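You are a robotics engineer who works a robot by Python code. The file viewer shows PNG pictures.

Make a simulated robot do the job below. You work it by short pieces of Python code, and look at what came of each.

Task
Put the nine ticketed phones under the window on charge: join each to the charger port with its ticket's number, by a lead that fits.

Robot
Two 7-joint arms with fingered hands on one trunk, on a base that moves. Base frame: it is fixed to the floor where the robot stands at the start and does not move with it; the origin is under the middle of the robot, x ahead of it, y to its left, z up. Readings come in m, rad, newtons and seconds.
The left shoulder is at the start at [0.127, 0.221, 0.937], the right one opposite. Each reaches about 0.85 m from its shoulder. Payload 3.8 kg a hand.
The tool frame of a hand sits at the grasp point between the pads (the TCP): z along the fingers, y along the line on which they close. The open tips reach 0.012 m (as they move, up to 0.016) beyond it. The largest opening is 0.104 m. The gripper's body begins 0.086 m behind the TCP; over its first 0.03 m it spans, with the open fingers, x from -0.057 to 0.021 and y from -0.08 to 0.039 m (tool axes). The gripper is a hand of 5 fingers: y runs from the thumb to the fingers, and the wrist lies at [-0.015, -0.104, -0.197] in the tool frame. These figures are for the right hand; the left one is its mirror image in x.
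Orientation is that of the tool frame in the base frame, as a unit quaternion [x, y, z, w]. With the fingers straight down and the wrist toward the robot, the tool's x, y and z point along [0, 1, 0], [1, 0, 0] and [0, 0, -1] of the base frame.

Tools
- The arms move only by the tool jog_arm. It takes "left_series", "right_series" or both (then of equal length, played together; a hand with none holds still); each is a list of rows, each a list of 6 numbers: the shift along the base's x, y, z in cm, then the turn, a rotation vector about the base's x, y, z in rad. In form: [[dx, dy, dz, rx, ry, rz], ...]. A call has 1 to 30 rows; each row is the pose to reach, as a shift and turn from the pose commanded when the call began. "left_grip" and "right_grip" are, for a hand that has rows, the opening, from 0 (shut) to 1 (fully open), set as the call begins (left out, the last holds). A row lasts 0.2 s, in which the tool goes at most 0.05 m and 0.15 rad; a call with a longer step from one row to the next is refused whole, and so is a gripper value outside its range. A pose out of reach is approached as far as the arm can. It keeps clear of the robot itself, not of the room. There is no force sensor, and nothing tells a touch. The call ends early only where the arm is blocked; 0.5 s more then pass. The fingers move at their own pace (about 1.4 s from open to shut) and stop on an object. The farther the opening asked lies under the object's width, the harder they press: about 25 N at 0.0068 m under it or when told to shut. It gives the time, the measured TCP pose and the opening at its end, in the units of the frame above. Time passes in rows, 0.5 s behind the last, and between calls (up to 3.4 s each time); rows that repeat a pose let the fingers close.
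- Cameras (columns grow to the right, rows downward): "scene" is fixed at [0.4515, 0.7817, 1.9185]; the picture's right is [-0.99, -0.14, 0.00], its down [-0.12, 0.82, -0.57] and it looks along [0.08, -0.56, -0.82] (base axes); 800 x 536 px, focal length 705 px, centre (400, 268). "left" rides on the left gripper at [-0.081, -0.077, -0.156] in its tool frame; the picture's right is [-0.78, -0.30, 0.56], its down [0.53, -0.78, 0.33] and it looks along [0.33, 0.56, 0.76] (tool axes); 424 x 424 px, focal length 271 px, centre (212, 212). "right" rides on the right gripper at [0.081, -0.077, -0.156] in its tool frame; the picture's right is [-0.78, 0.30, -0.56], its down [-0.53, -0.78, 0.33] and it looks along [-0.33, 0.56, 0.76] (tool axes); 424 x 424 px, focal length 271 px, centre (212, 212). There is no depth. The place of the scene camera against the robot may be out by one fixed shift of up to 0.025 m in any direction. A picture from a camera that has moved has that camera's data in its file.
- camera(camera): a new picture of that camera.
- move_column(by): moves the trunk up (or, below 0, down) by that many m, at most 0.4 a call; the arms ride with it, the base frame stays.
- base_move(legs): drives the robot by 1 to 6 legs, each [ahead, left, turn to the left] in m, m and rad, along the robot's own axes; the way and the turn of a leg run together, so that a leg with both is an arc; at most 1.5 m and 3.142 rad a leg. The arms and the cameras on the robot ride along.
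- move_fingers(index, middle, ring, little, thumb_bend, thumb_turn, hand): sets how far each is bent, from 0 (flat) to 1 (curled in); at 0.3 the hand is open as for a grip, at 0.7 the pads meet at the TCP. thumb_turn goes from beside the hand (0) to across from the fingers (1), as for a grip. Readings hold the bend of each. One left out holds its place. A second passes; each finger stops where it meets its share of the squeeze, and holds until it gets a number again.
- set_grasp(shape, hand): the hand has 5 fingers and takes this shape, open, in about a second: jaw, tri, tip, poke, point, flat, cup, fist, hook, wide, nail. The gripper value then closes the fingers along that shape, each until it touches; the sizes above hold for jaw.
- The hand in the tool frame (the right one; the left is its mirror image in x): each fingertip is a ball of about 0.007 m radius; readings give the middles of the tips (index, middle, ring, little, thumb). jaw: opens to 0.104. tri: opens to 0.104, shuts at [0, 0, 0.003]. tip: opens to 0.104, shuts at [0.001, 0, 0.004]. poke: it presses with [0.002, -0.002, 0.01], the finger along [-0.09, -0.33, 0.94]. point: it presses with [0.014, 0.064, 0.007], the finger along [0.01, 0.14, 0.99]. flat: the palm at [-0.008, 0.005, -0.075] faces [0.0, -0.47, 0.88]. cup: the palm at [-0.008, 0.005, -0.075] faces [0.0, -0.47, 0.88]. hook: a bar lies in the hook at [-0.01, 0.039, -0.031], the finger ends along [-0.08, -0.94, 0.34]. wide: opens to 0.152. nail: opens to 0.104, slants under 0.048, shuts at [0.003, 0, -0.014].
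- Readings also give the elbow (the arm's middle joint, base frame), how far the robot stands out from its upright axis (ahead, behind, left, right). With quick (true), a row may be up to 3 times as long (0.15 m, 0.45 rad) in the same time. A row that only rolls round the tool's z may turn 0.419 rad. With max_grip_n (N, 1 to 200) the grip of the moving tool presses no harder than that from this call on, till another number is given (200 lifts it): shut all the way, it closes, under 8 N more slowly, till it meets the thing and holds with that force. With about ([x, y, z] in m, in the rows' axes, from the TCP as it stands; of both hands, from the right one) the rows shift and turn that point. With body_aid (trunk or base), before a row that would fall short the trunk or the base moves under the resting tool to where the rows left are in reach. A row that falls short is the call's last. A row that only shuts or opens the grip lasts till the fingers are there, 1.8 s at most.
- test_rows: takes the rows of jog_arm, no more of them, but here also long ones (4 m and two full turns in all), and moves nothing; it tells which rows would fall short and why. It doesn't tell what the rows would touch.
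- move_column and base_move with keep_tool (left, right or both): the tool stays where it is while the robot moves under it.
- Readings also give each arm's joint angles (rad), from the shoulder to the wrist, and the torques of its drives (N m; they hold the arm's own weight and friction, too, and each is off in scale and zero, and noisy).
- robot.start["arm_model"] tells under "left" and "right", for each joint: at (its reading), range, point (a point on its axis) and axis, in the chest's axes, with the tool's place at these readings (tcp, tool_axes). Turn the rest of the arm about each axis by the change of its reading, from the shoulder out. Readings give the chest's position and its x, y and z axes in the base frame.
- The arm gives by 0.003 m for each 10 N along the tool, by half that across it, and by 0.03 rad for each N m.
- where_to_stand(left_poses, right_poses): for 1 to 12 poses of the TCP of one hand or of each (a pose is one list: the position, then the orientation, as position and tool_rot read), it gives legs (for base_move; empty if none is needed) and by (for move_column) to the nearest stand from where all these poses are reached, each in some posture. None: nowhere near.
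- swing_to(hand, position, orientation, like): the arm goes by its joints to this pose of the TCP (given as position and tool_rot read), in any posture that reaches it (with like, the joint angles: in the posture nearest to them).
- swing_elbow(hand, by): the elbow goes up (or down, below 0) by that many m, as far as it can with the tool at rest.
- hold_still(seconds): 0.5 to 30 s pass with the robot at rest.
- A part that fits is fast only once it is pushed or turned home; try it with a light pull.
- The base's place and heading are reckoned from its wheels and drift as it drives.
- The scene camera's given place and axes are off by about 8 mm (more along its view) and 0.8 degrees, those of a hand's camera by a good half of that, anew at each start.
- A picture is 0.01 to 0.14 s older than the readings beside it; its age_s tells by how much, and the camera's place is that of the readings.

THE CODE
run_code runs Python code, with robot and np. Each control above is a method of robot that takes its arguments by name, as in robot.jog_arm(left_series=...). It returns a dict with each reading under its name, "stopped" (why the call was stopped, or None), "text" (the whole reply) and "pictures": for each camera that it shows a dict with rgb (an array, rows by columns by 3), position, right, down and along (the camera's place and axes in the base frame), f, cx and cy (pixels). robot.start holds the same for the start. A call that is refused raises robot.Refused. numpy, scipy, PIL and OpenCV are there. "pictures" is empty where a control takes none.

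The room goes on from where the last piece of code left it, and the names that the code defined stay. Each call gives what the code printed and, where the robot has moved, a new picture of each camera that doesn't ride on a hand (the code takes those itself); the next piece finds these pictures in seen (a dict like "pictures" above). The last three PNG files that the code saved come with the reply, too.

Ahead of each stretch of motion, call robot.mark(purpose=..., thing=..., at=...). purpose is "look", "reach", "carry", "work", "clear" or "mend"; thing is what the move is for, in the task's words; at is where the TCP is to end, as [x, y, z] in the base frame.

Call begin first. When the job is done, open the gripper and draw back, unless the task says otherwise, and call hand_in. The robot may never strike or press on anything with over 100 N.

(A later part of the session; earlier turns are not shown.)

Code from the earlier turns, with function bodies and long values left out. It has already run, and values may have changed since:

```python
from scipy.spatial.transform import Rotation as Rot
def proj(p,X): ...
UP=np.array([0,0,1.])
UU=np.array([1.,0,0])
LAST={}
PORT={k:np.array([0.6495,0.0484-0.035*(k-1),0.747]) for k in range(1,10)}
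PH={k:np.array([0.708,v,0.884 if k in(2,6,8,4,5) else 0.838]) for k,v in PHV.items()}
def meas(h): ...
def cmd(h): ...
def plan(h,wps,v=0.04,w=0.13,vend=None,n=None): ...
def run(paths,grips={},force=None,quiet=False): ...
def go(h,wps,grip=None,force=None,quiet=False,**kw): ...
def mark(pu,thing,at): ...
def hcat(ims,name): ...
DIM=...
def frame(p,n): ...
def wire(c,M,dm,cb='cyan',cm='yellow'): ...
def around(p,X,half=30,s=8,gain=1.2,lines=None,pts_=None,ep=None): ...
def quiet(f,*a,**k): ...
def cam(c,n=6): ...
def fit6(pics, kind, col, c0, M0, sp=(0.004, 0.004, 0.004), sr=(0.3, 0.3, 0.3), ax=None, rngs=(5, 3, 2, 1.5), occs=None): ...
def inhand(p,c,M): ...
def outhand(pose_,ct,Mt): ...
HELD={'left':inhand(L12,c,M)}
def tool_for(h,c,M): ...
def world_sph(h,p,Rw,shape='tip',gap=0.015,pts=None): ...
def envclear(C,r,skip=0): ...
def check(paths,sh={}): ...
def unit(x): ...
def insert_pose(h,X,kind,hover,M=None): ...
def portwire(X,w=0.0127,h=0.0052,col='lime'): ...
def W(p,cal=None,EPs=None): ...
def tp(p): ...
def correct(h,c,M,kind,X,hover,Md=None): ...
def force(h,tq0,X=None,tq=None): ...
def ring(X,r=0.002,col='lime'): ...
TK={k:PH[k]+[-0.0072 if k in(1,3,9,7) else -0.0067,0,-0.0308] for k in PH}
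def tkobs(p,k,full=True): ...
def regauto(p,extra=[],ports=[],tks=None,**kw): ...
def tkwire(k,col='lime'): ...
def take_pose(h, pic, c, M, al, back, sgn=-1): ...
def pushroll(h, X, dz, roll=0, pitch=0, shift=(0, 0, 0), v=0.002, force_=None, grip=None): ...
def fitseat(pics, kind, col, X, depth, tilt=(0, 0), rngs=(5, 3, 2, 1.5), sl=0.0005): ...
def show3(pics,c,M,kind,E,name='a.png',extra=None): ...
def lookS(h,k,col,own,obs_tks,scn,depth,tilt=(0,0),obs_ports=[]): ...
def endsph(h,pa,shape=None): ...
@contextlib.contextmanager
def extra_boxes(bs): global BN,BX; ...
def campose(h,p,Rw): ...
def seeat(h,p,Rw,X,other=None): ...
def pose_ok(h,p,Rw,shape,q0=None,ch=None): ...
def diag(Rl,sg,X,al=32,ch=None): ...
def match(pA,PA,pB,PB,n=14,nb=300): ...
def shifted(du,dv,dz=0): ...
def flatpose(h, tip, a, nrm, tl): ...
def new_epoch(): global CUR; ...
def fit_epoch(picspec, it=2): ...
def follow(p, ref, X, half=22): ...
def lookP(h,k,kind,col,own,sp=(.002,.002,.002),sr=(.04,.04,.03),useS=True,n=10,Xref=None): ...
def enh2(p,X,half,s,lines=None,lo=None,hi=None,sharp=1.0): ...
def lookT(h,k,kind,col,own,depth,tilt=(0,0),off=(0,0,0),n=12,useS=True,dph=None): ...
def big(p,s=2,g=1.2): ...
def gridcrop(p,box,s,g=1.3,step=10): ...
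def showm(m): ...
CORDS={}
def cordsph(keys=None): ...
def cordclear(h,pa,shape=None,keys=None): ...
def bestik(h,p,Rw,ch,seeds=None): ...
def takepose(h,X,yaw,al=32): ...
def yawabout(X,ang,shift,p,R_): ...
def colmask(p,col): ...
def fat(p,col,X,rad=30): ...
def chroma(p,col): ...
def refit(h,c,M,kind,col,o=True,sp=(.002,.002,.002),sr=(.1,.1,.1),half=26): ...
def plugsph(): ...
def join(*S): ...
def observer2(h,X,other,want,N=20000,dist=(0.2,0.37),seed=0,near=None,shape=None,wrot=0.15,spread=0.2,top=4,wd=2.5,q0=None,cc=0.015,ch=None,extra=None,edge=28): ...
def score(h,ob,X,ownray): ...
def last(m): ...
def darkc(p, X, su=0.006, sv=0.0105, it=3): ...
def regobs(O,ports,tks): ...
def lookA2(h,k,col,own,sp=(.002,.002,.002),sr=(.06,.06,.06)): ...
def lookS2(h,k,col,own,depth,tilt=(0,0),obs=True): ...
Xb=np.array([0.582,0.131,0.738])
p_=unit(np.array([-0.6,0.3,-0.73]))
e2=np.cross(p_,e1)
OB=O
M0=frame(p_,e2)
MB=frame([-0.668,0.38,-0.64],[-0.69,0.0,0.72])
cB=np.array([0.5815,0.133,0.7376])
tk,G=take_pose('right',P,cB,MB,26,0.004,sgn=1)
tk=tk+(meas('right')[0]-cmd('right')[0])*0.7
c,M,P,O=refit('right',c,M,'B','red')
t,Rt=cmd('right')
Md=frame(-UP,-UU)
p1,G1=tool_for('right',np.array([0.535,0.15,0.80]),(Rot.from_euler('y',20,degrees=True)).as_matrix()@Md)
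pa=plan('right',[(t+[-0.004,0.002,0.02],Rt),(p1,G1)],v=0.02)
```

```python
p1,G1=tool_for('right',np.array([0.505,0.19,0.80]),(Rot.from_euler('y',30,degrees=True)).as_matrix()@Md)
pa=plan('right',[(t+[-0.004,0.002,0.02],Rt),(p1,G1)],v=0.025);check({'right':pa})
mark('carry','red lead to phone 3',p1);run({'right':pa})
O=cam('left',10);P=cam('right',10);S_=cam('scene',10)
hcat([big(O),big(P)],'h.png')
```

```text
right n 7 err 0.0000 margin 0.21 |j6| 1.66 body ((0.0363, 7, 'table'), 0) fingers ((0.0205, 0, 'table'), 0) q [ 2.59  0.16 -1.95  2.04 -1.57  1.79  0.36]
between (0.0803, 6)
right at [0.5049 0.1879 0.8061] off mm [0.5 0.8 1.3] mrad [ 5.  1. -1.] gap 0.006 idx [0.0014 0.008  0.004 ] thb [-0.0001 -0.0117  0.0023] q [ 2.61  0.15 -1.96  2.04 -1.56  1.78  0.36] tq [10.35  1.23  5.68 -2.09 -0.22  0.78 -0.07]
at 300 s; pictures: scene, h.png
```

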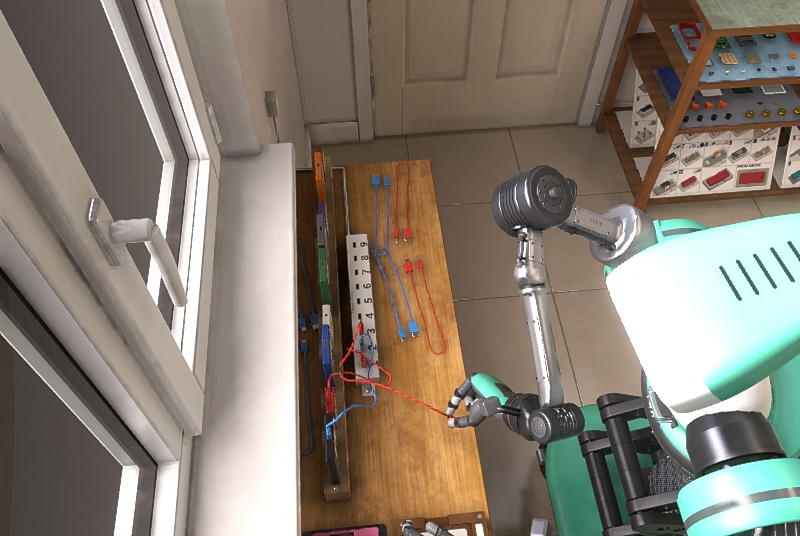

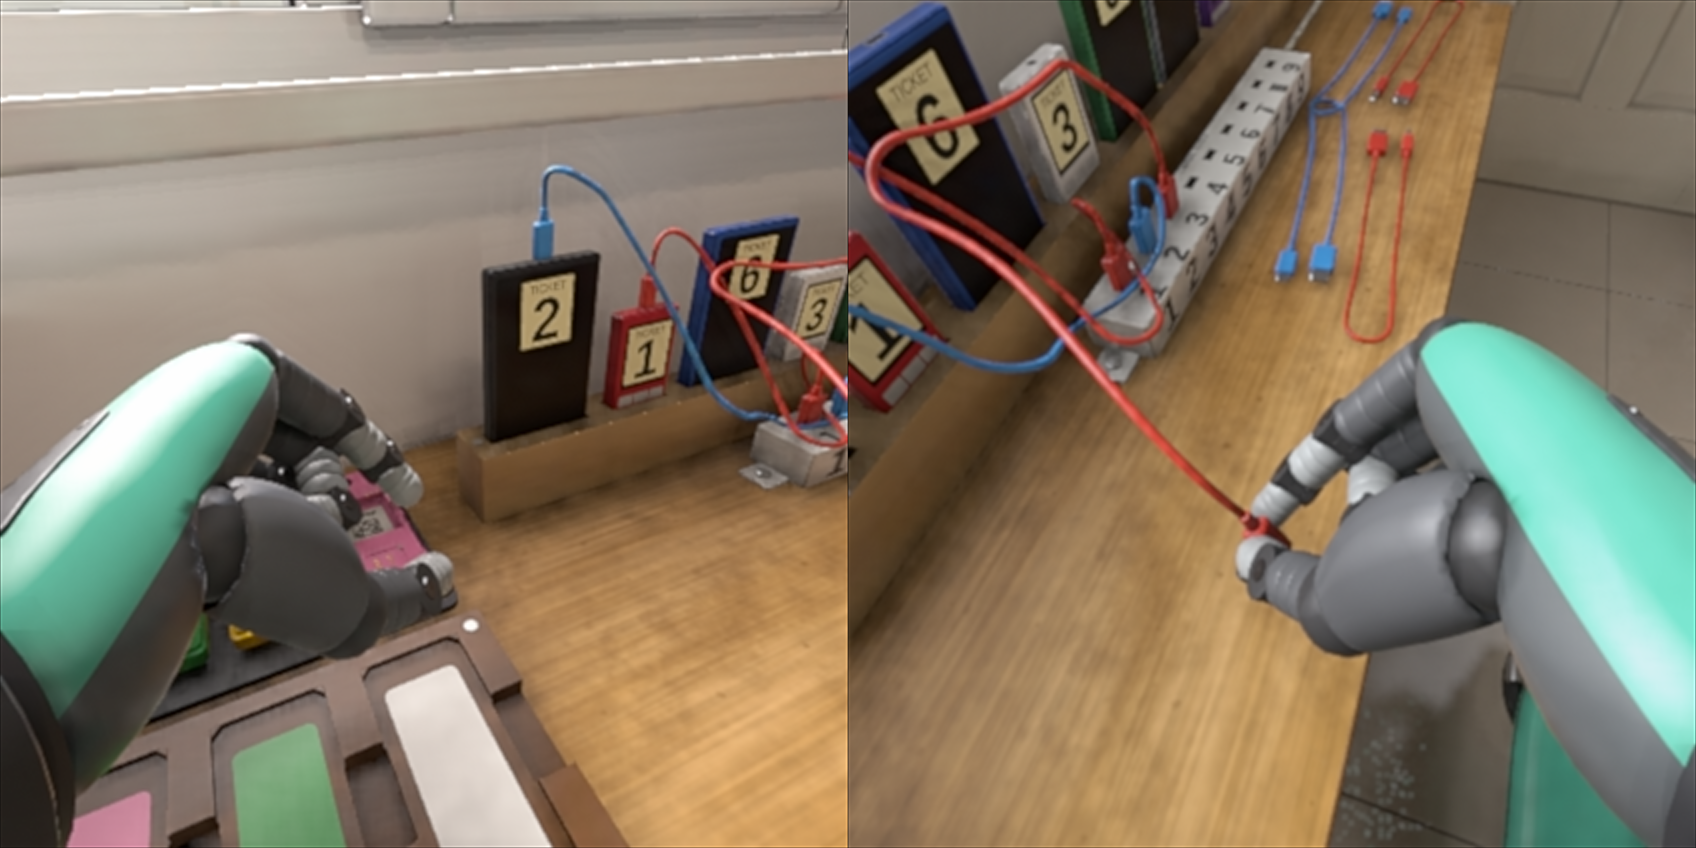

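```python
pI,GI=insert_pose('right',PH[3],'B',0.005)
p2,G2=tool_for('right',np.array([0.615,-0.015,0.915]),Rot.from_euler('x',-10,degrees=True).as_matrix()@Md)
pm_,Gm=tool_for('right',np.array([0.535,0.07,0.875]),(Rot.from_euler('xy',[-8,10],degrees=True)).as_matrix()@Md)
pa=plan('right',[(pm_,Gm),(p2,G2)],v=0.03);check({'right':pa});cordclear('right',pa,None,[1,2])
mark('carry','red lead to phone 3',pI);run({'right':pa})
O=cam('left',10);P=cam('right',10);S_=cam('scene',10)
hcat([big(O),big(P)],'h.png');gridcrop(S_,(295,280,425,440),5).save('s.png')
```

```text
right n 10 err 0.0000 margin 0.11 |j6| 1.79 body ((0.0837, 8, 'table'), 0) fingers ((0.0823, 0, 'table'), 0) q [ 2.64  0.87 -2.12  2.29 -2.49  1.85 -0.  ]
between (0.0927, 0)
cords right (0.1026, 2, 0, [0.603, 0.099, 0.775])
right at [ 0.6114 -0.0177  0.9212] off mm [-0.7 -0.5  1.8] mrad [ 3.  6. -0.] gap 0.0063 idx [0.0014 0.008  0.004 ] thb [-0.0001 -0.0117  0.0023] q [ 2.74  0.84 -2.19  2.3  -2.43  1.81  0.03] tq [10.3  -4.49  6.25 -1.43 -0.83  0.56  0.02]
at 302 s; pictures: scene, h.png, s.png
```

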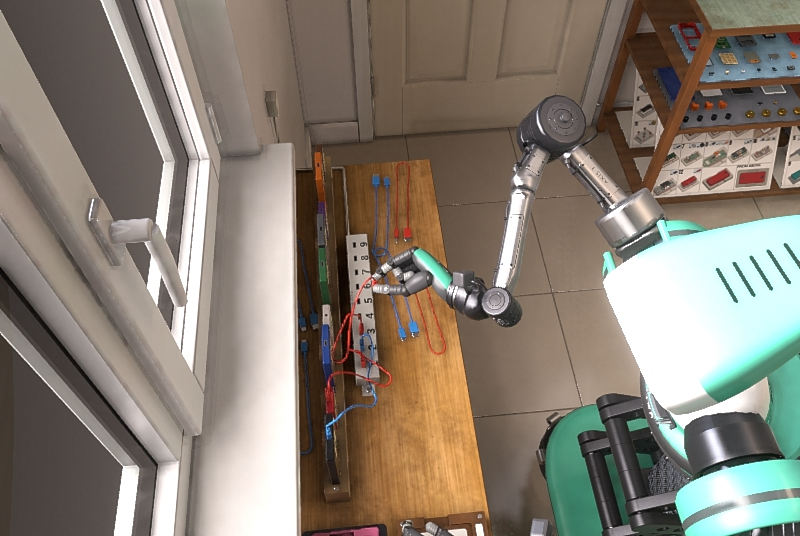

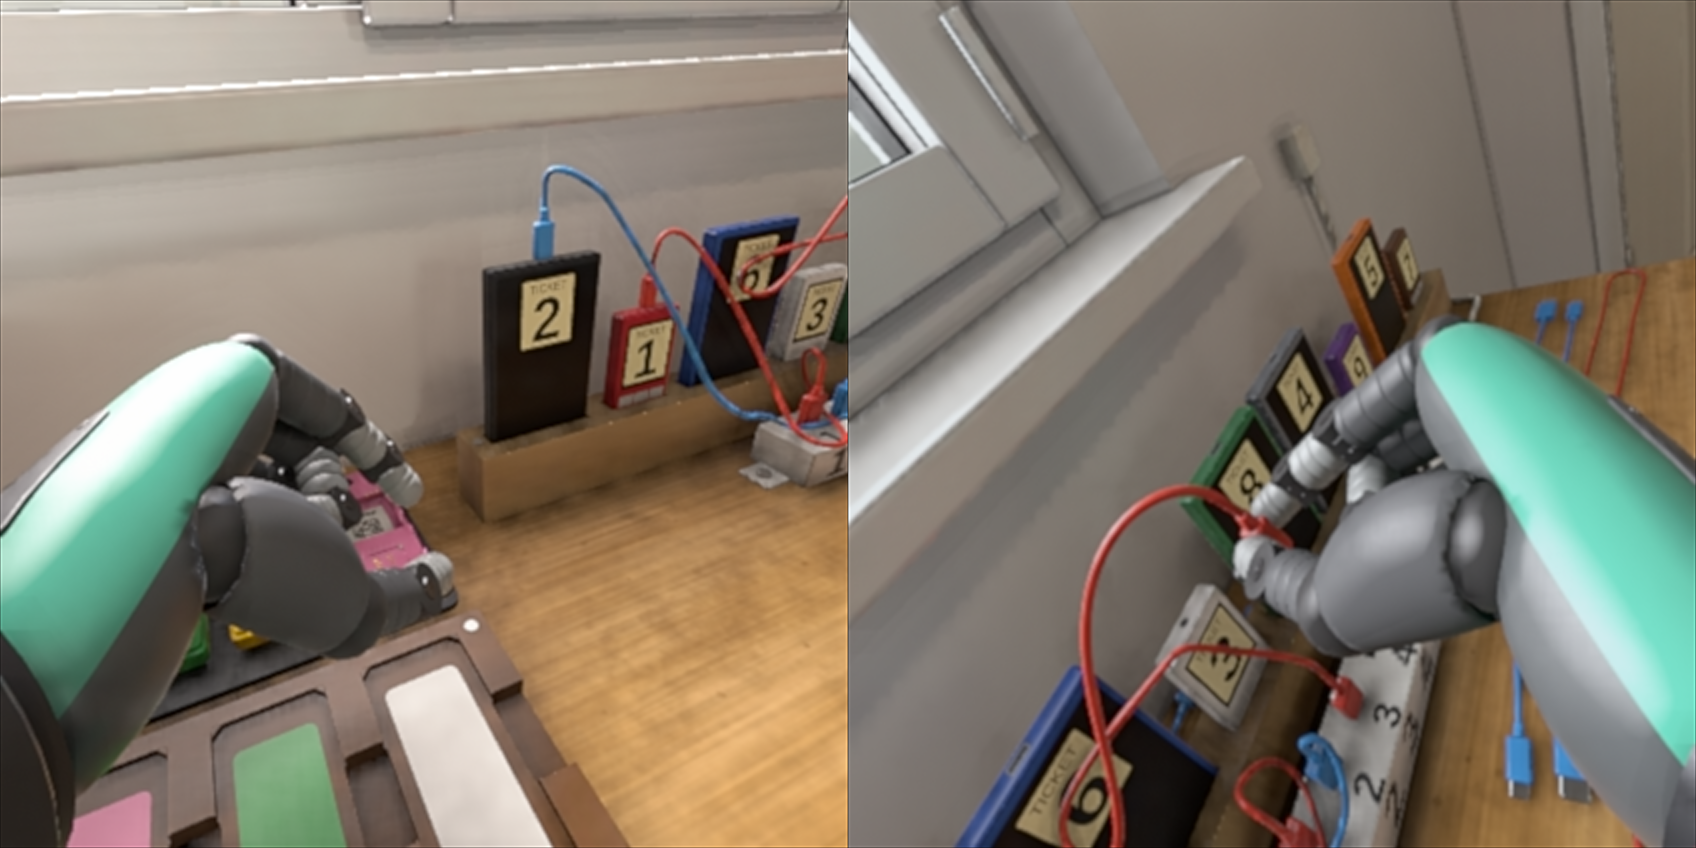

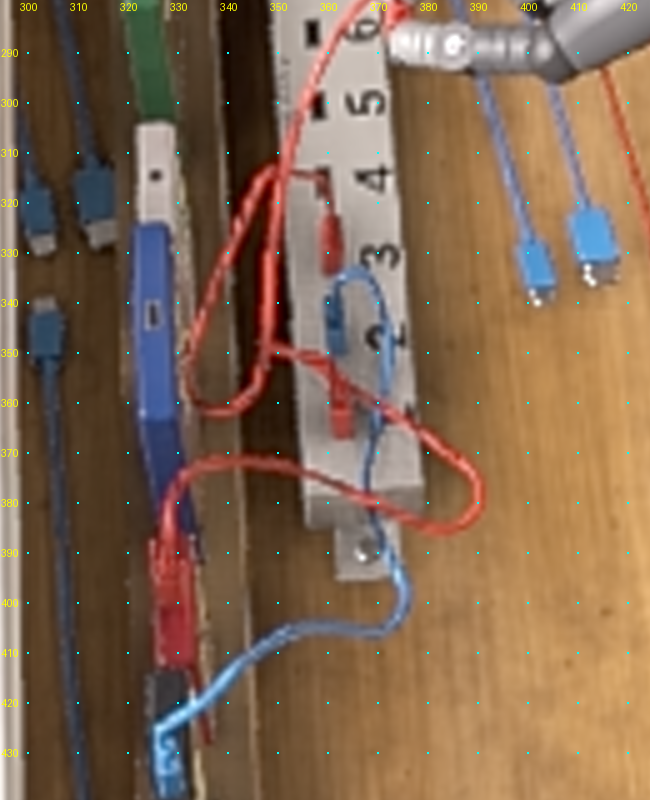

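```python
showm(match(P,[(248,345),(238,332),(210,327),(172,324),(160,335),(135,360),(112,395),(108,420)],S_,[(360,323),(358,315),(348,313.5),(342,325),(336,342),(332,355),(335,361),(342,361),(347,353)],n=9))
CORDS[3]=np.array([(0.647,-0.022,0.775),(0.648,-0.021,0.81),(0.655,-0.008,0.845),(0.665,0.012,0.872),(0.682,0.05,0.872),(0.695,0.085,0.86),(0.685,0.10,0.85),(0.675,0.09,0.865),(0.685,0.05,0.905),(0.70,0.01,0.925),(0.7057,-0.01,0.895)])
CORDS[1]=np.array([(0.7057,0.154,0.845),(0.706,0.152,0.872),(0.702,0.137,0.886),(0.69,0.119,0.864),(0.672,0.107,0.84),(0.65,0.105,0.815),(0.625,0.105,0.79),(0.603,0.10,0.775),(0.60,0.08,0.77),(0.622,0.06,0.77),(0.646,0.04,0.77),(0.663,0.035,0.785),(0.658,0.045,0.802),(0.647,0.048,0.79),(0.647,0.048,0.755)])
pI,GI=insert_pose('right',PH[3],'B',0.005)
paR=plan('right',[(pI+[-0.03,0,0.022],GI),(pI,GI)],v=0.022,vend=0.008);check({'right':paR});Rs=endsph('right',paR);cordclear('right',paR,None,[3])
def phsph(ks):
    C=[]
    for k in ks:
        w=0.0375 if PH[k][2]>0.87 else 0.023
        for v in np.arange(-w+.006,w,0.008):
            for z in np.arange(PH[k][2]-0.006,0.8,-0.008): C.append([PH[k][0],PH[k][1]+v,z])
    return np.array(C),np.full(len(C),0.0075)
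ownray=unit(PH[3]-campose('right',pI,GI)[0])
ob=observer2('left',PH[3]+UP*0.005,join(Rs,phsph([6])),unit(np.array([-0.55,0.8,0.22])),shape=('tip',0.022),N=20000,top=6,dist=(0.22,0.38),spread=0.12,wd=2.0,wrot=0.15)
score('left',ob,PH[3],ownray)
```

```text
[([0.697, -0.055, 0.67], 163, np.float64(-0.2))]
[([0.647, -0.017, 0.811], 16, np.float64(0.2)), ([0.681, -0.038, 0.756], 107, np.float64(-0.2))]
[([0.65, -0.0, 0.848], 34, np.float64(0.2)), ([0.674, -0.013, 0.815], 91, np.float64(-0.4))]
[([0.657, 0.011, 0.871], 49, np.float64(0.2)), ([0.67, 0.006, 0.856], 81, np.float64(-0.0))]
[([0.647, 0.031, 0.896], 25, np.float64(0.1)), ([0.674, 0.023, 0.868], 97, np.float64(-0.2))]
[([0.645, 0.047, 0.905], 7, np.float64(0.0)), ([0.68, 0.041, 0.871], 125, np.float64(-0.2))]
[([0.686, 0.057, 0.87], 157, np.float64(-0.2))]
[([0.693, 0.072, 0.863], 195, np.float64(-0.2))]
[([0.695, 0.087, 0.852], 232, np.float64(-0.1))]
right n 7 err 0.0000 margin 0.20 |j6| 1.64 body ((0.0192, 6, 'ph8'), 6) fingers ((0.0123, 1, 'ph8'), 6) q [ 2.35  0.81 -1.96  1.97 -2.58  1.64  0.02]
between (0.2588, 6)
cords right (-0.0021, 6, 11, [0.657, -0.004, 0.853])
cost 0.88 D 0.32 tcp [0.632 0.171 0.778] z [ 0.26 -0.7  -0.67] y [ 0.91 -0.06  0.41] turn 3 cam [0.494 0.227 0.901] px [350. 123.] q [ 1.09  0.54 -0.81  1.98 -2.71  0.76 -1.98] cordlos 0.016
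cost 0.88 D 0.34 tcp [0.629 0.203 0.767] z [ 0.19 -0.69 -0.7 ] y [ 0.96 -0.03  0.29] turn 9 cam [0.508 0.255 0.907] px [393.  99.] q [ 1.16  0.67 -0.85  2.   -2.55  0.8  -1.91] cordlos 0.015
cost 0.89 D 0.32 tcp [0.637 0.195 0.794] z [ 0.16 -0.43 -0.89] y [ 0.89 -0.33  0.32] turn 20 cam [0.509 0.219 0.936] px [331.  60.] q [ 1.59  0.68 -1.14  1.91 -2.3   0.91 -2.18] cordlos 0.009
cost 0.90 D 0.32 tcp [0.629 0.186 0.778] z [ 0.12 -0.75 -0.65] y [0.99 0.03 0.15] turn 19 cam [0.527 0.247 0.929] px [392. 128.] q [ 1.23  0.63 -0.89  1.96 -2.48  0.86 -1.76] cordlos 0.010
cost 0.90 D 0.34 tcp [0.604 0.211 0.777] z [ 0.18 -0.6  -0.78] y [ 0.97 -0.02  0.23] turn 12 cam [0.489 0.241 0.929] px [394.  76.] q [ 1.3   0.73 -0.95  2.11 -2.55  0.99 -1.78] cordlos 0.012
cost 0.90 D 0.33 tcp [0.613 0.19  0.786] z [ 0.09 -0.69 -0.72] y [ 0.98 -0.06  0.18] turn 15 cam [0.51  0.243 0.94 ] px [367. 106.] q [ 1.31  0.68 -0.93  2.01 -2.41  0.9  -1.84] cordlos 0.010
[6795   48 6312 4804  727] 1314
angle 45  mm/px along ray 1.36
angle 46  mm/px along ray 1.23
angle 39  mm/px along ray 1.39
angle 42  mm/px along ray 1.31
angle 41  mm/px along ray 1.31
angle 40  mm/px along ray 1.45
at 302 s; pictures: none, as the robot has not moved
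```

```python
pO,GO=ob[0];paL=plan('left',[((0.60,0.26,0.80),GO),(pO+[-0.004,0.004,0.004],GO)],v=0.035)
check({'right':paR,'left':paL});cordclear('left',paL)
run({'right':paR,'left':paL})
O=cam('left',12);P=cam('right',10);hcat([big(O),big(P)],'h.png')
regobs(O,[],[1,6,3,8,4]);OREF=O
c,M,P,O,S_=lookP('right',3,'B','red',([],[8,4,6,9]),useS=False)
```

```text
left n 7 err 0.0000 margin 0.16 |j6| 0.48 body ((0.0343, 7, 'rack'), 6) fingers ((0.0362, 0, 'rack'), 6) q [ 1.08  0.55 -0.79  2.01 -2.7   0.77 -1.99]
right n 7 err 0.0000 margin 0.20 |j6| 1.64 body ((0.0192, 6, 'ph8'), 6) fingers ((0.0123, 1, 'ph8'), 6) q [ 2.35  0.81 -1.96  1.97 -2.58  1.64  0.02]
between (0.0866, 6)
cords left (0.0267, 6, 2, [0.637, 0.163, 0.839])
right at [ 0.7037 -0.0124  0.8748] off mm [0.8 0.8 2.1] mrad [-0.  1.  5.] gap 0.0063 idx [0.0014 0.008  0.004 ] thb [-0.0001 -0.0117  0.0023] q [ 2.53  0.74 -2.15  1.97 -2.48  1.57  0.11] tq [12.81 -2.65  7.1  -1.11 -0.86  0.4  -0.01]
left at [0.6291 0.1771 0.7854] off mm [1.2 1.9 3.1] mrad [ 0. -5. -1.] gap 0.0228 idx [0.     0.0187 0.0034] thb [-0.0003 -0.0197  0.0037] q [ 1.07  0.54 -0.77  2.01 -2.69  0.78 -2.02] tq [11.53  0.55  6.9   4.57 -0.56 -1.09  0.04]
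tickets [1, 3]
reg left [ 0.9  0.7  1.4 -0.8  0.  -0.2] res px [ 0.8  0.1 -0.4 -0. ]
follow cc 1.000 shift [ 0. -0.]
in hand [-0.0031 -0.0009  0.0076] alpha 26.0 axis [ 0.0332 -0.0014 -0.9994] n [-0.9993 -0.0193 -0.0332] tip mm [ 4.  -0.6  4.4] n edge [24, 32]
at 304 s; pictures: scene, h.png, a.png
```

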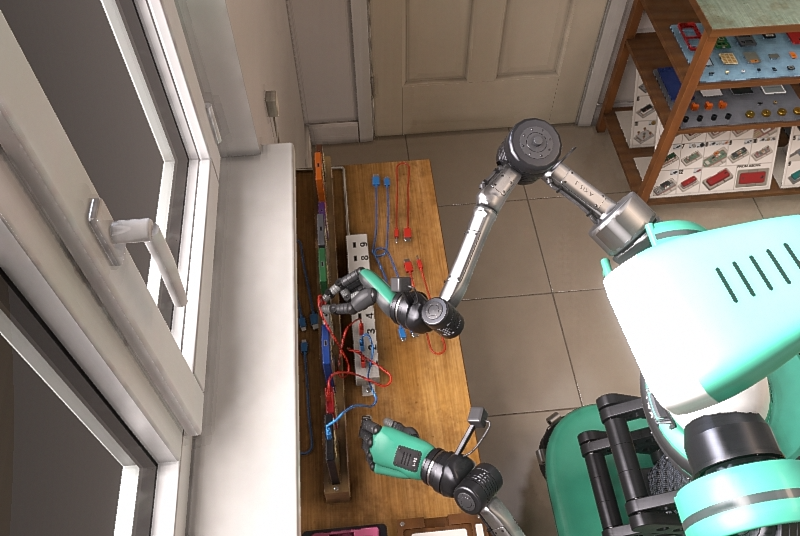

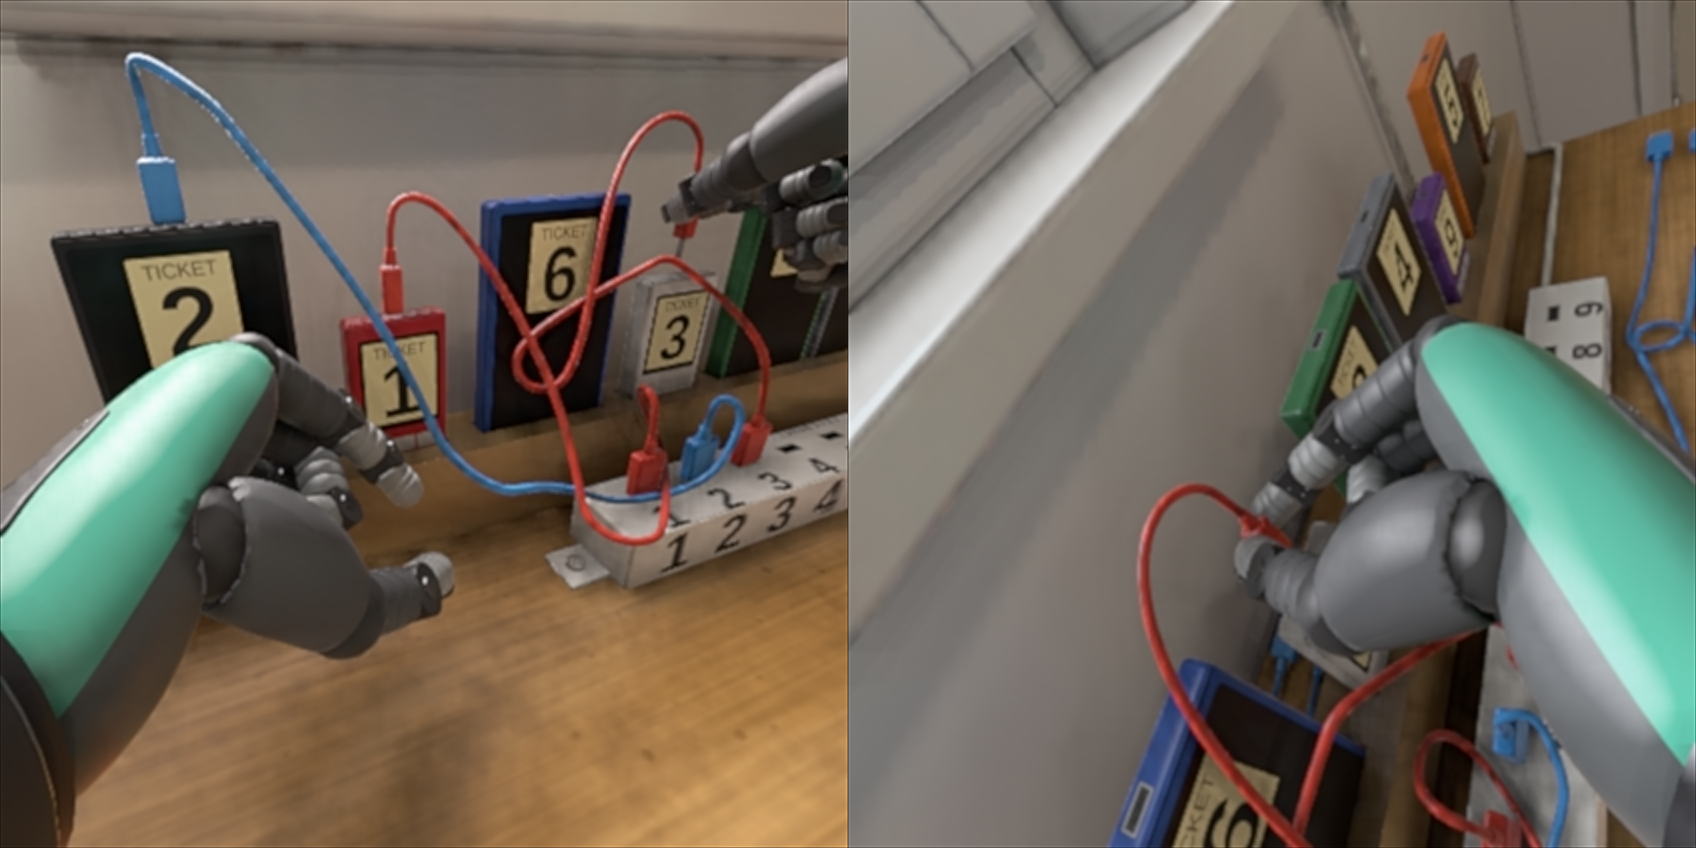

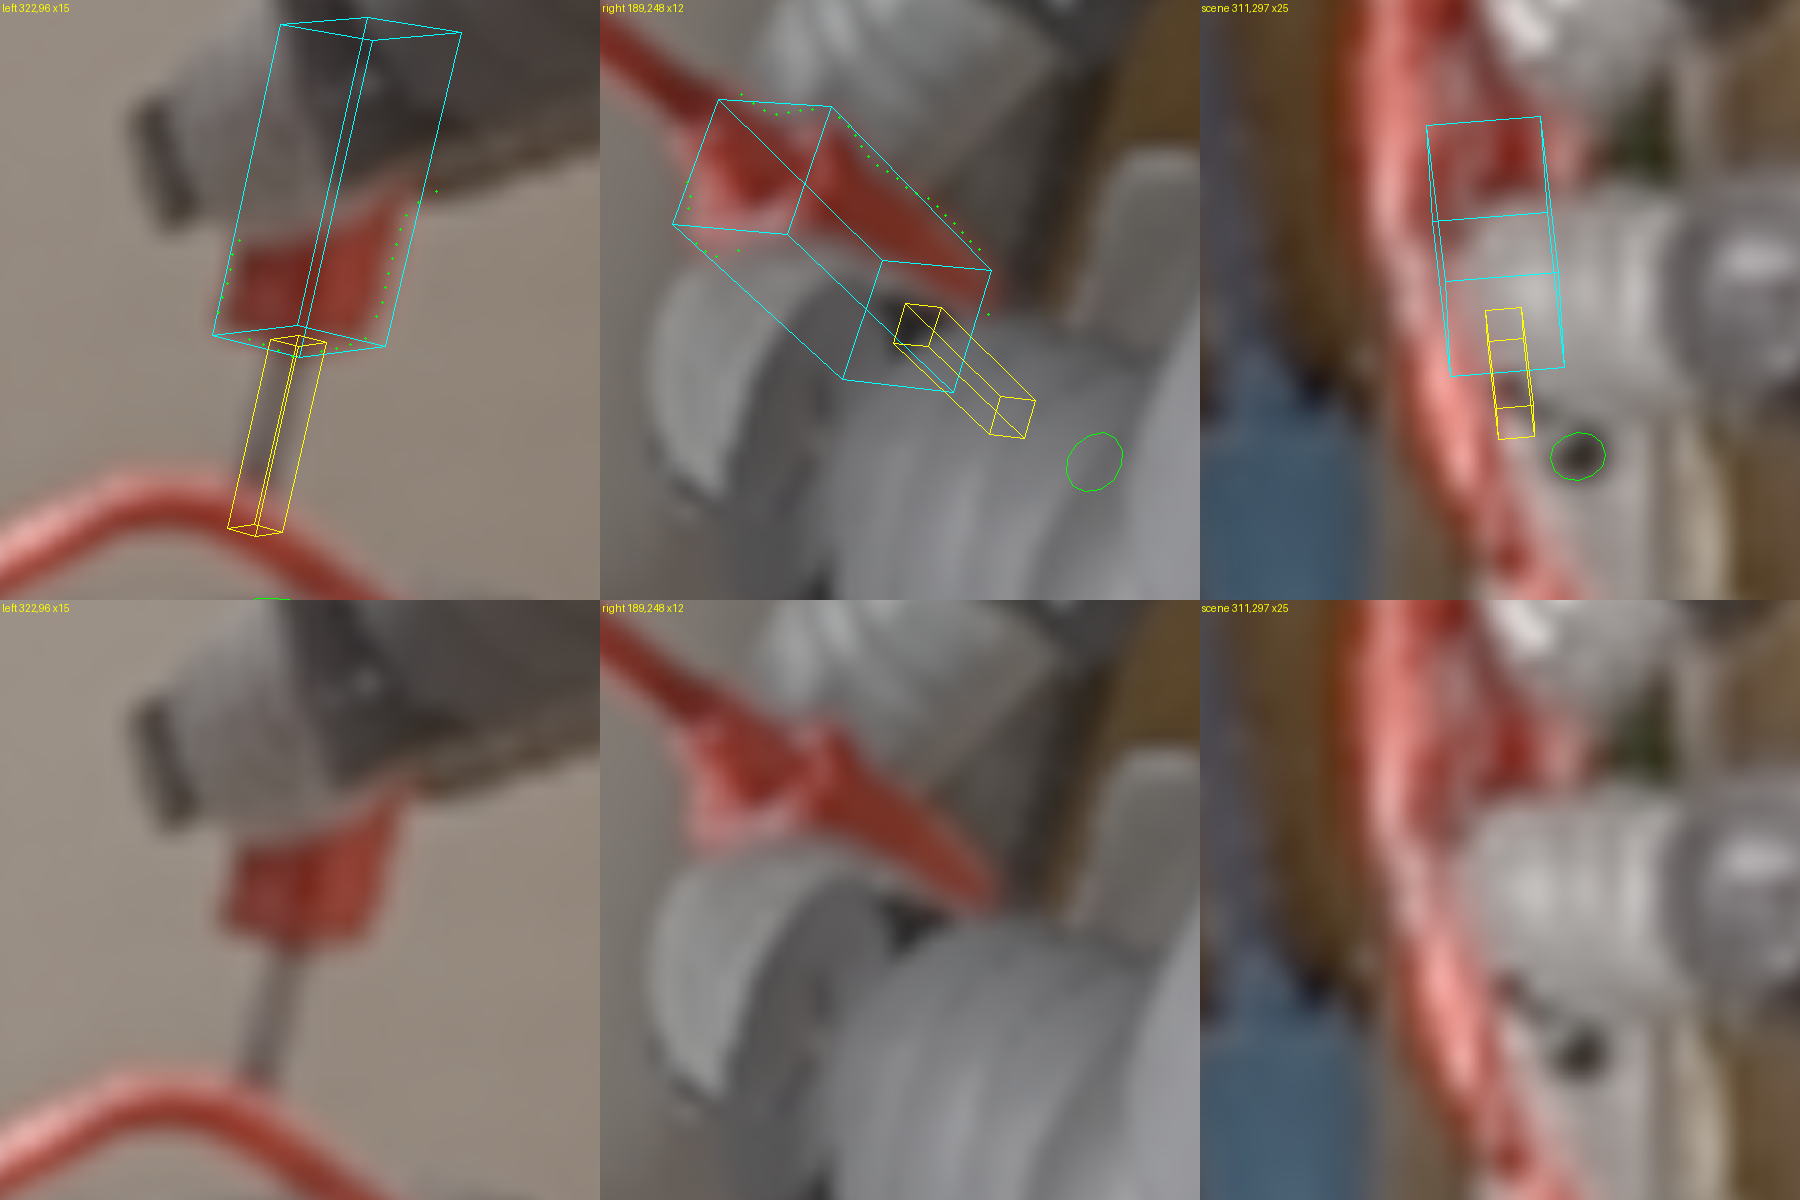

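```python
def boxwire(c,du,dv,z0,z1,col='lime'):
    P_=[np.array([c[0]+a*du,c[1]+b*dv,0]) for a,b in((-1,-1),(-1,1),(1,1),(1,-1))];L=[]
    for i in range(4):
        A,B=P_[i],P_[(i+1)%4];L+=[(A+UP*z1,B+UP*z1,col),(A+UP*z0,A+UP*z1,col)]
    return L
bw=boxwire(PH[3],0.0065,0.023,0.80,PH[3][2])+ring(PH[3])
hcat([enh2(O,PH[3],26,12,bw,sharp=0.7),enh2(O,PH[3],26,12,sharp=0.7),around(P,PH[3],50,6,1.5,bw)],'a.png')
regauto(P,ports=[],tks=[8,4,6,9]);print(PH[3],TK[3])
```

```text
tickets [4]
reg right [ 0.6  0.1 -0.1 -0.1  0.7  0.2] res px [0.1 0. ]
[ 0.7058 -0.0103  0.8403] [ 0.6985 -0.0103  0.8098]
at 304 s; pictures: a.png
```

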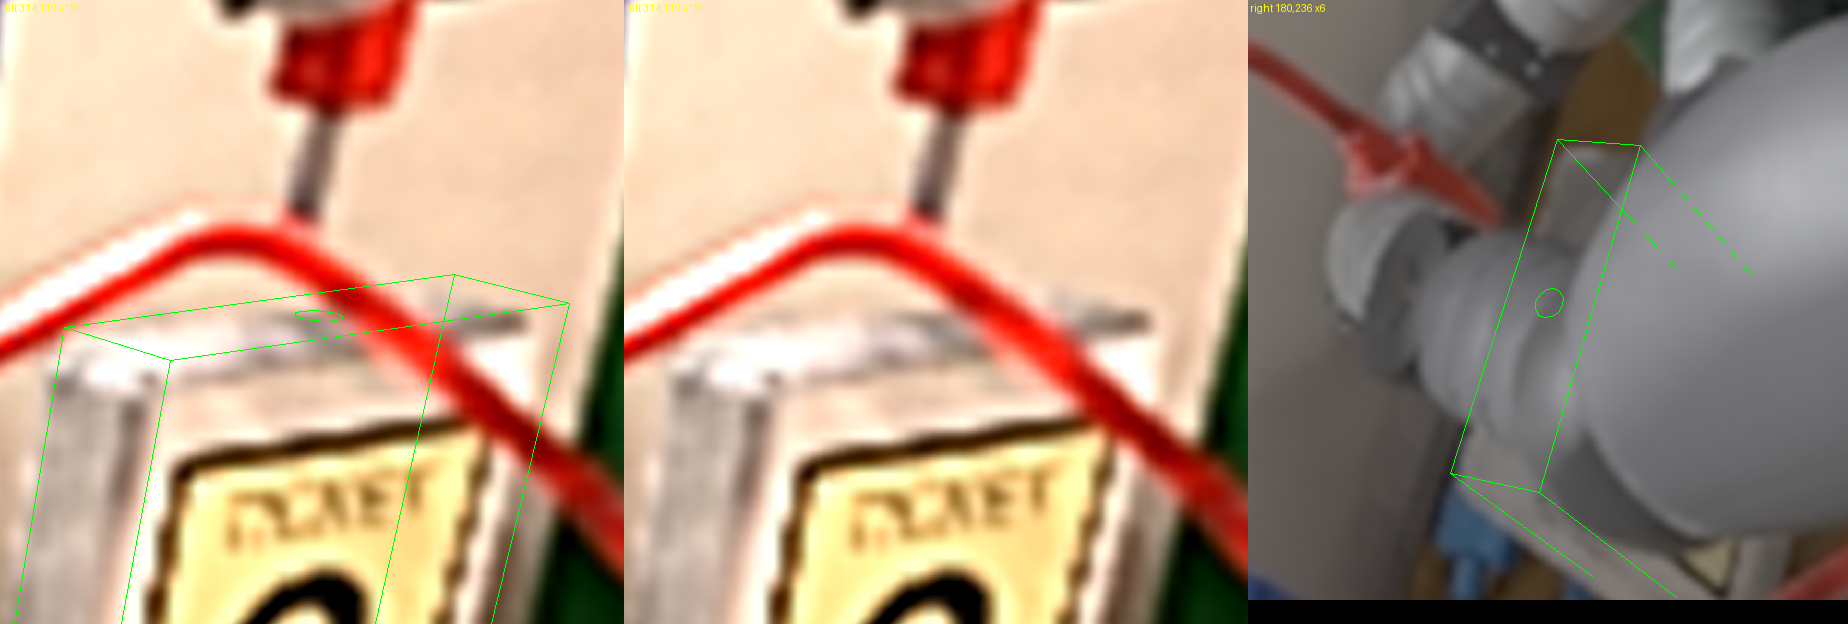

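```python
O.pop('adj',None)
print('raw',proj(W(O),PH[3]),[np.round(darkc(O,PORT[k])-proj(W(O),PORT[k]),2) for k in(4,5)],[ (k,np.round(tkobs(O,k)[0]-proj(W(O),TK[k]),2)) for k in(2,1,6,3) if tkobs(O,k)])
regauto(O,extra=[(PORT[k],darkc(O,PORT[k])) for k in(4,5)]+[(PH[3],np.array([337.7,137.7]))],tks=[2,1])
hcat([enh2(O,PH[3]-UP*0.015,40,9,bw+tkwire(3),sharp=0.7),enh2(O,PH[3],14,24,bw,sharp=0.7)],'a.png')
```

```text
raw [340.2466 137.02  ] [array([-1.67, -0.99]), array([-1.39, -0.94])] [(1, array([-1.81, -1.15])), (3, array([ 0.18, -1.02]))]
tickets [1]
reg left [ 1.5  0.8 -0.2 -0.1  0.6  0.5] res px [-0.   0.1 -0.3  0.1  0.8 -1.5  0.   0.2]
at 304 s; pictures: a.png
```

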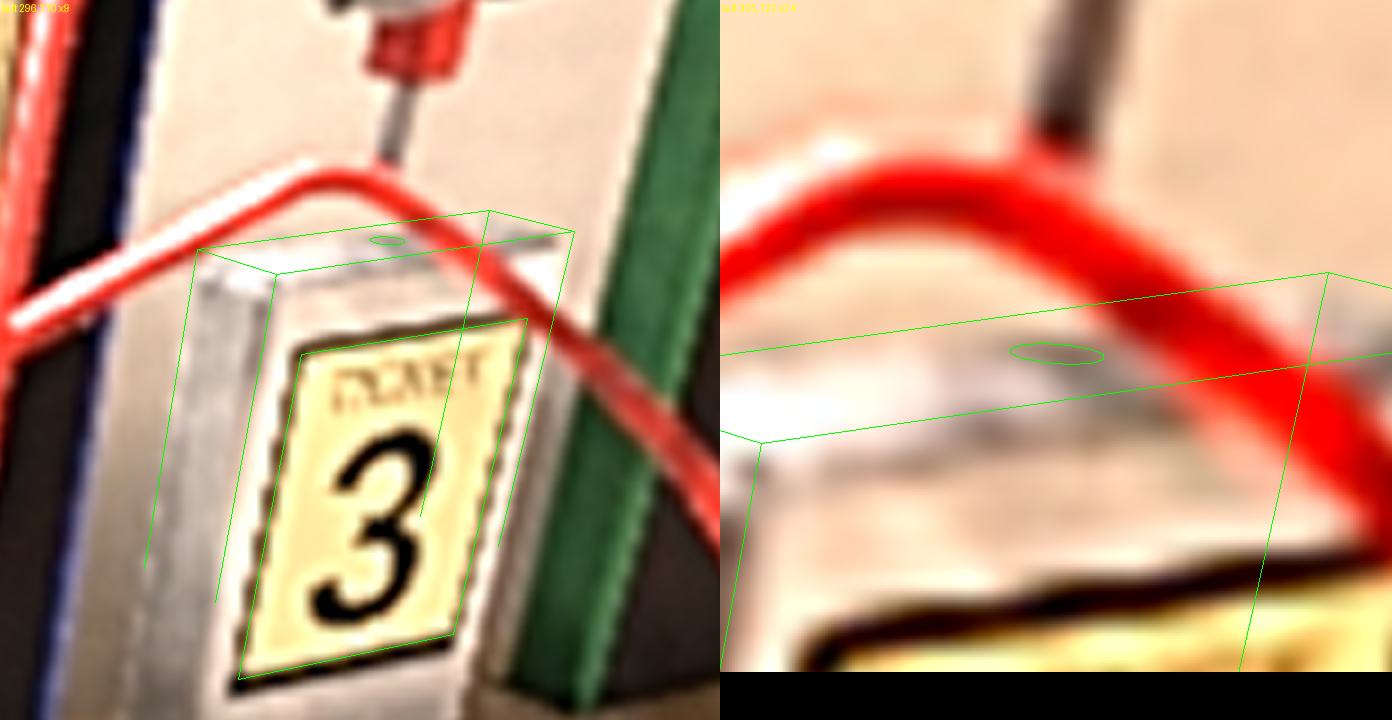

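```python
OREF=O
c,M,E,x=fit6([O,P],'B','red',c,M,sp=(.002,.002,.002),sr=(.04,.04,.04),rngs=(3,2,1.5));print(M[:,0],np.round(1e3*(c+M[:,0]*0.02345-PH[3]),1),inhand(P,c,M)[0])
HELD['right']=inhand(P,c,M)
mark('work','red lead into phone 3',cmd('right')[0]-UP*0.02)
Md_=frame(-UP,M[:,2]);go('right',[correct('right',c,M,'B',PH[3],0.002,Md_)],v=0.002,w=0.02)
tq3=np.array(LAST['right_joint torques'])
def lookP2(h,k,kind,col,own,sp=(.002,.002,.002),sr=(.04,.04,.03),X=None):
    o='left' if h=='right' else 'right';P=cam(h,10);O=cam(o,12);S_=cam('scene',10);X=PH[k] if X is None else X
    for kk in('position','right','down','along','pose','ep','adj'):
        if kk in OREF: O[kk]=OREF[kk]
    if own: quiet(regobs,P,*own)
    c,M,E,x=fit6([O,P],kind,col,*outhand(tp(P),*HELD[h]),sp=sp,sr=sr,rngs=(3,2,1.5));dm=DIM[kind];ct,Mt=inhand(P,c,M)
    print('in hand',ct,'alpha %.1f'%np.degrees(np.arcsin(Mt[2,0])),'axis',M[:,0],'n',M[:,2],'tip mm',np.round(1e3*(c+M[:,0]*(dm['L']/2+dm['ml'])-X),1),[len(e) for e in E])
    ex=(portwire(X,.0112,.006) if kind=='C' else ring(X))+wire(c,M,dm);Xc=X+UP*0.008
    hcat([enh2(O,Xc,18,13,ex,sharp=0.5),enh2(O,Xc,18,13,sharp=0.5),around(P,c+M[:,0]*.006,26,9,1.6,ex,None,E[1]),around(S_,Xc,10,23,1.5,ex)],'a.png');return c,M,P,O,S_
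c,M,P,O,S_=lookP2('right',3,'B','red',([8,9],[4]))
```

```text
[-0.0127 -0.0191 -0.9997] [ 1.5 -0.5  5.3] [-0.0028 -0.0014  0.0059]
right at [ 0.7003 -0.0136  0.87  ] off mm [-0.8 -0.4  0.7] mrad [2. 4. 3.] gap 0.0061 idx [0.0014 0.008  0.004 ] thb [-0.0001 -0.0117  0.0023] q [ 2.52  0.76 -2.15  1.98 -2.48  1.57  0.14] tq [12.13 -2.79  7.32 -1.11 -0.81  0.35  0.  ]
in hand [-0.0028 -0.0019  0.0051] alpha 22.2 axis [-0.0223 -0.0021 -0.9997] n [-0.9997 -0.0089  0.0223] tip mm [-1.7 -1.   1.6] [22, 36]
at 305 s; pictures: scene, a.png
```

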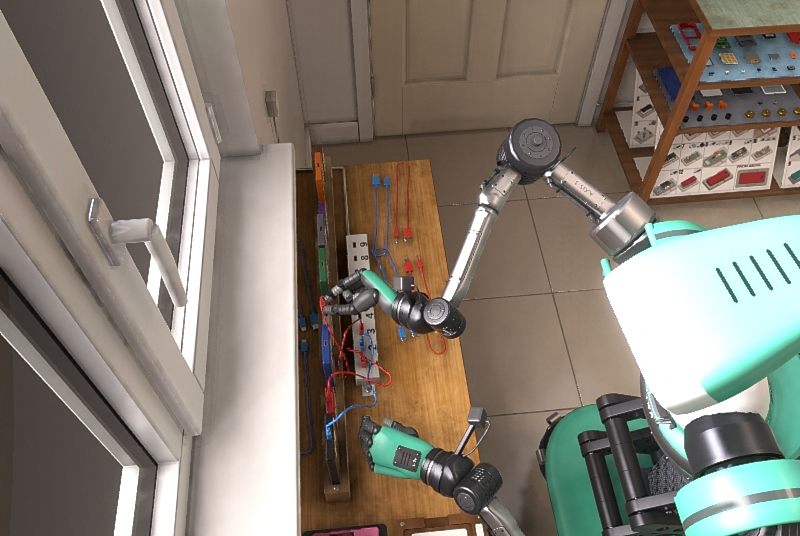

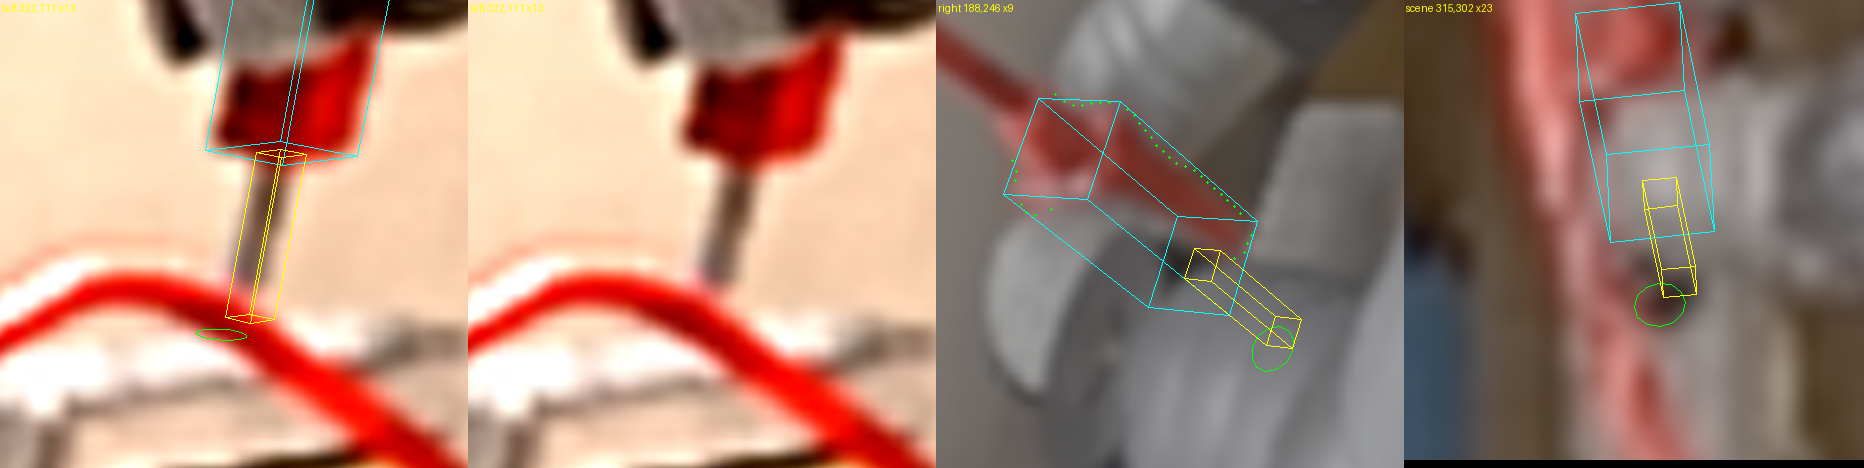

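```python
t,Rt=cmd('right');go('right',[(t+[0.0015,0.0007,-0.0008],Rt),(t+[0.0015,0.0007,-0.006],Rt)],v=0.0015);print(force('right',tq3)[0])
c,M,P,O,S_=lookP2('right',3,'B','red',([8,9],[4]))
```

```text
right at [ 0.7022 -0.013   0.8651] off mm [-0.4 -0.5  1.8] mrad [4. 1. 4.] gap 0.0061 idx [0.0014 0.008  0.004 ] thb [-0.0001 -0.0117  0.0023] q [ 2.51  0.75 -2.16  1.98 -2.5   1.56  0.15] tq [10.66 -2.57  5.69 -0.43 -0.33  0.1  -0.15]
[-0.3  0.   3.3]
in hand [-0.0025 -0.0013  0.0057] alpha 22.7 axis [-0.0093 -0.0109 -0.9999] n [-0.9999 -0.0127  0.0094] tip mm [ 0.8 -1.1 -3.5] [22, 38]
at 307 s; pictures: scene, a.png
```

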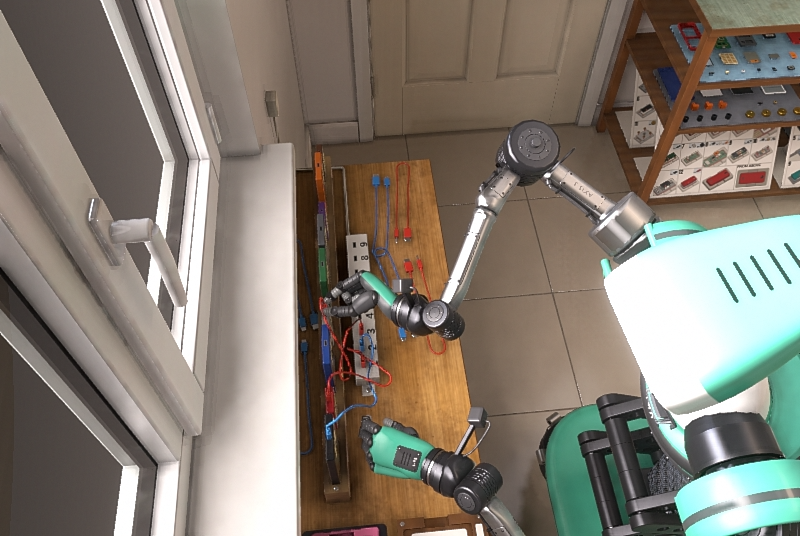

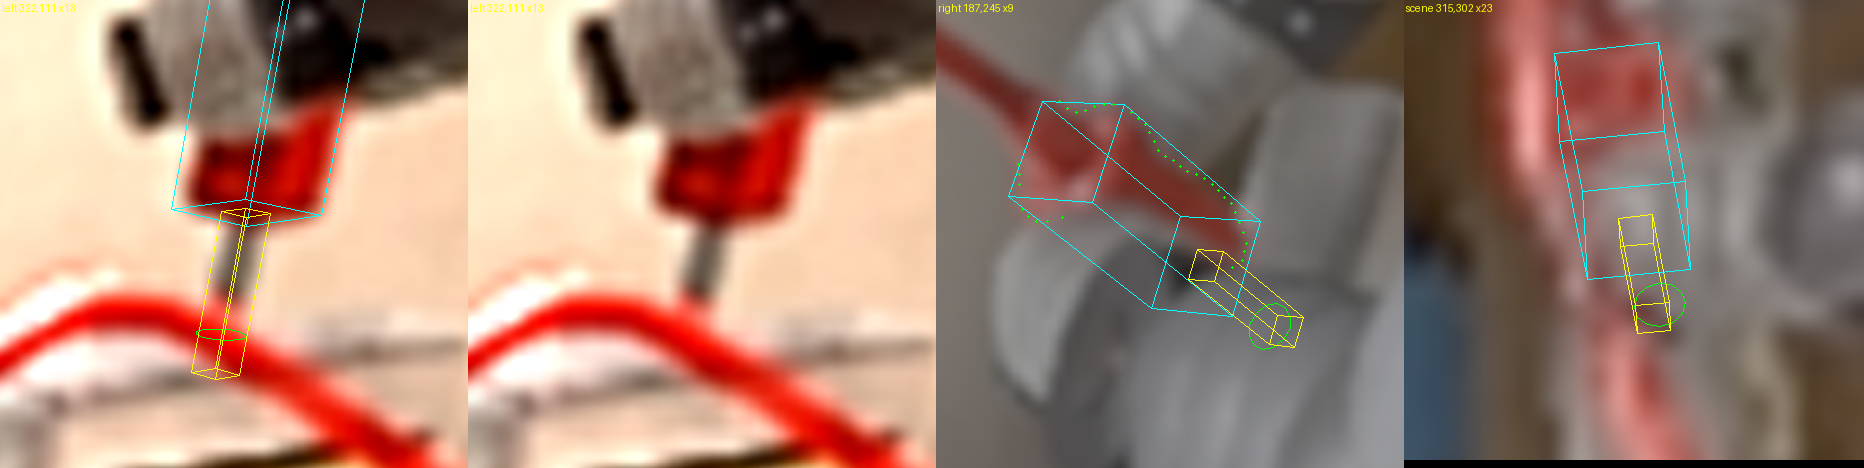

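```python
pm,Rm=meas('right');print(envclear(*world_sph('right',pm-UP*0.012,Rm,'tip',0.008)))
pushroll('right',PH[3],0.010,v=0.002,force_=15,grip=0);print(force('right',tq3)[0])
def lookT2(h,k,kind,col,own,depth,tilt=(0,0),X=None):
    o='left' if h=='right' else 'right';P=cam(h,10);O=cam(o,12);S_=cam('scene',10);X=PH[k] if X is None else X
    for kk in('position','right','down','along','pose','ep','adj'):
        if kk in OREF: O[kk]=OREF[kk]
    t_=dict(O);quiet(follow,t_,OREF,TK[k]-UP*0.008,11);print('ticket shift px',np.round([t_['cx']-OREF['cx'],t_['cy']-OREF['cy']],2))
    if own: quiet(regobs,P,*own)
    c,M,E=fitseat([O,P],kind,col,X,depth,tilt,sl=0.001);dm=DIM[kind];print('in hand',inhand(P,c,M)[0])
    ex=(portwire(X,.0112,.006) if kind=='C' else ring(X))+wire(c,M,dm);Xc=X+UP*0.006
    hcat([enh2(O,Xc,18,13,ex,sharp=0.5),enh2(O,Xc,18,13,sharp=0.5),around(P,c+M[:,0]*.006,26,9,1.6,ex,None,E[1]),around(S_,Xc,10,23,1.5,ex)],'a.png');return c,M,P,O,S_
c,M,P,O,S_=lookT2('right',3,'B','red',([8,9],[4]),0.008)
```

```text
(0.0036, 0, 'ph3')
right at [ 0.7018 -0.0119  0.859 ] off mm [-0.9  0.6  5.7] mrad [ 3. -6.  4.] gap 0.0037 idx [0.0028 0.0072 0.0043] thb [ 0.0002 -0.0101  0.0016] q [ 2.5   0.74 -2.18  1.98 -2.51  1.56  0.18] tq [ 8.09 -2.52  3.87 -0.08  0.59 -0.1  -0.37]
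[-0.8  0.6  7.9]
ticket shift px [-0.38  0.43]
depth 8.6 top->+v -1.6 top->wall 4.1 yaw 0.2 lat [-0.1  0.2] [19, 35]
in hand [-0.0011 -0.0011  0.006 ]
at 309 s; pictures: scene, a.png
```

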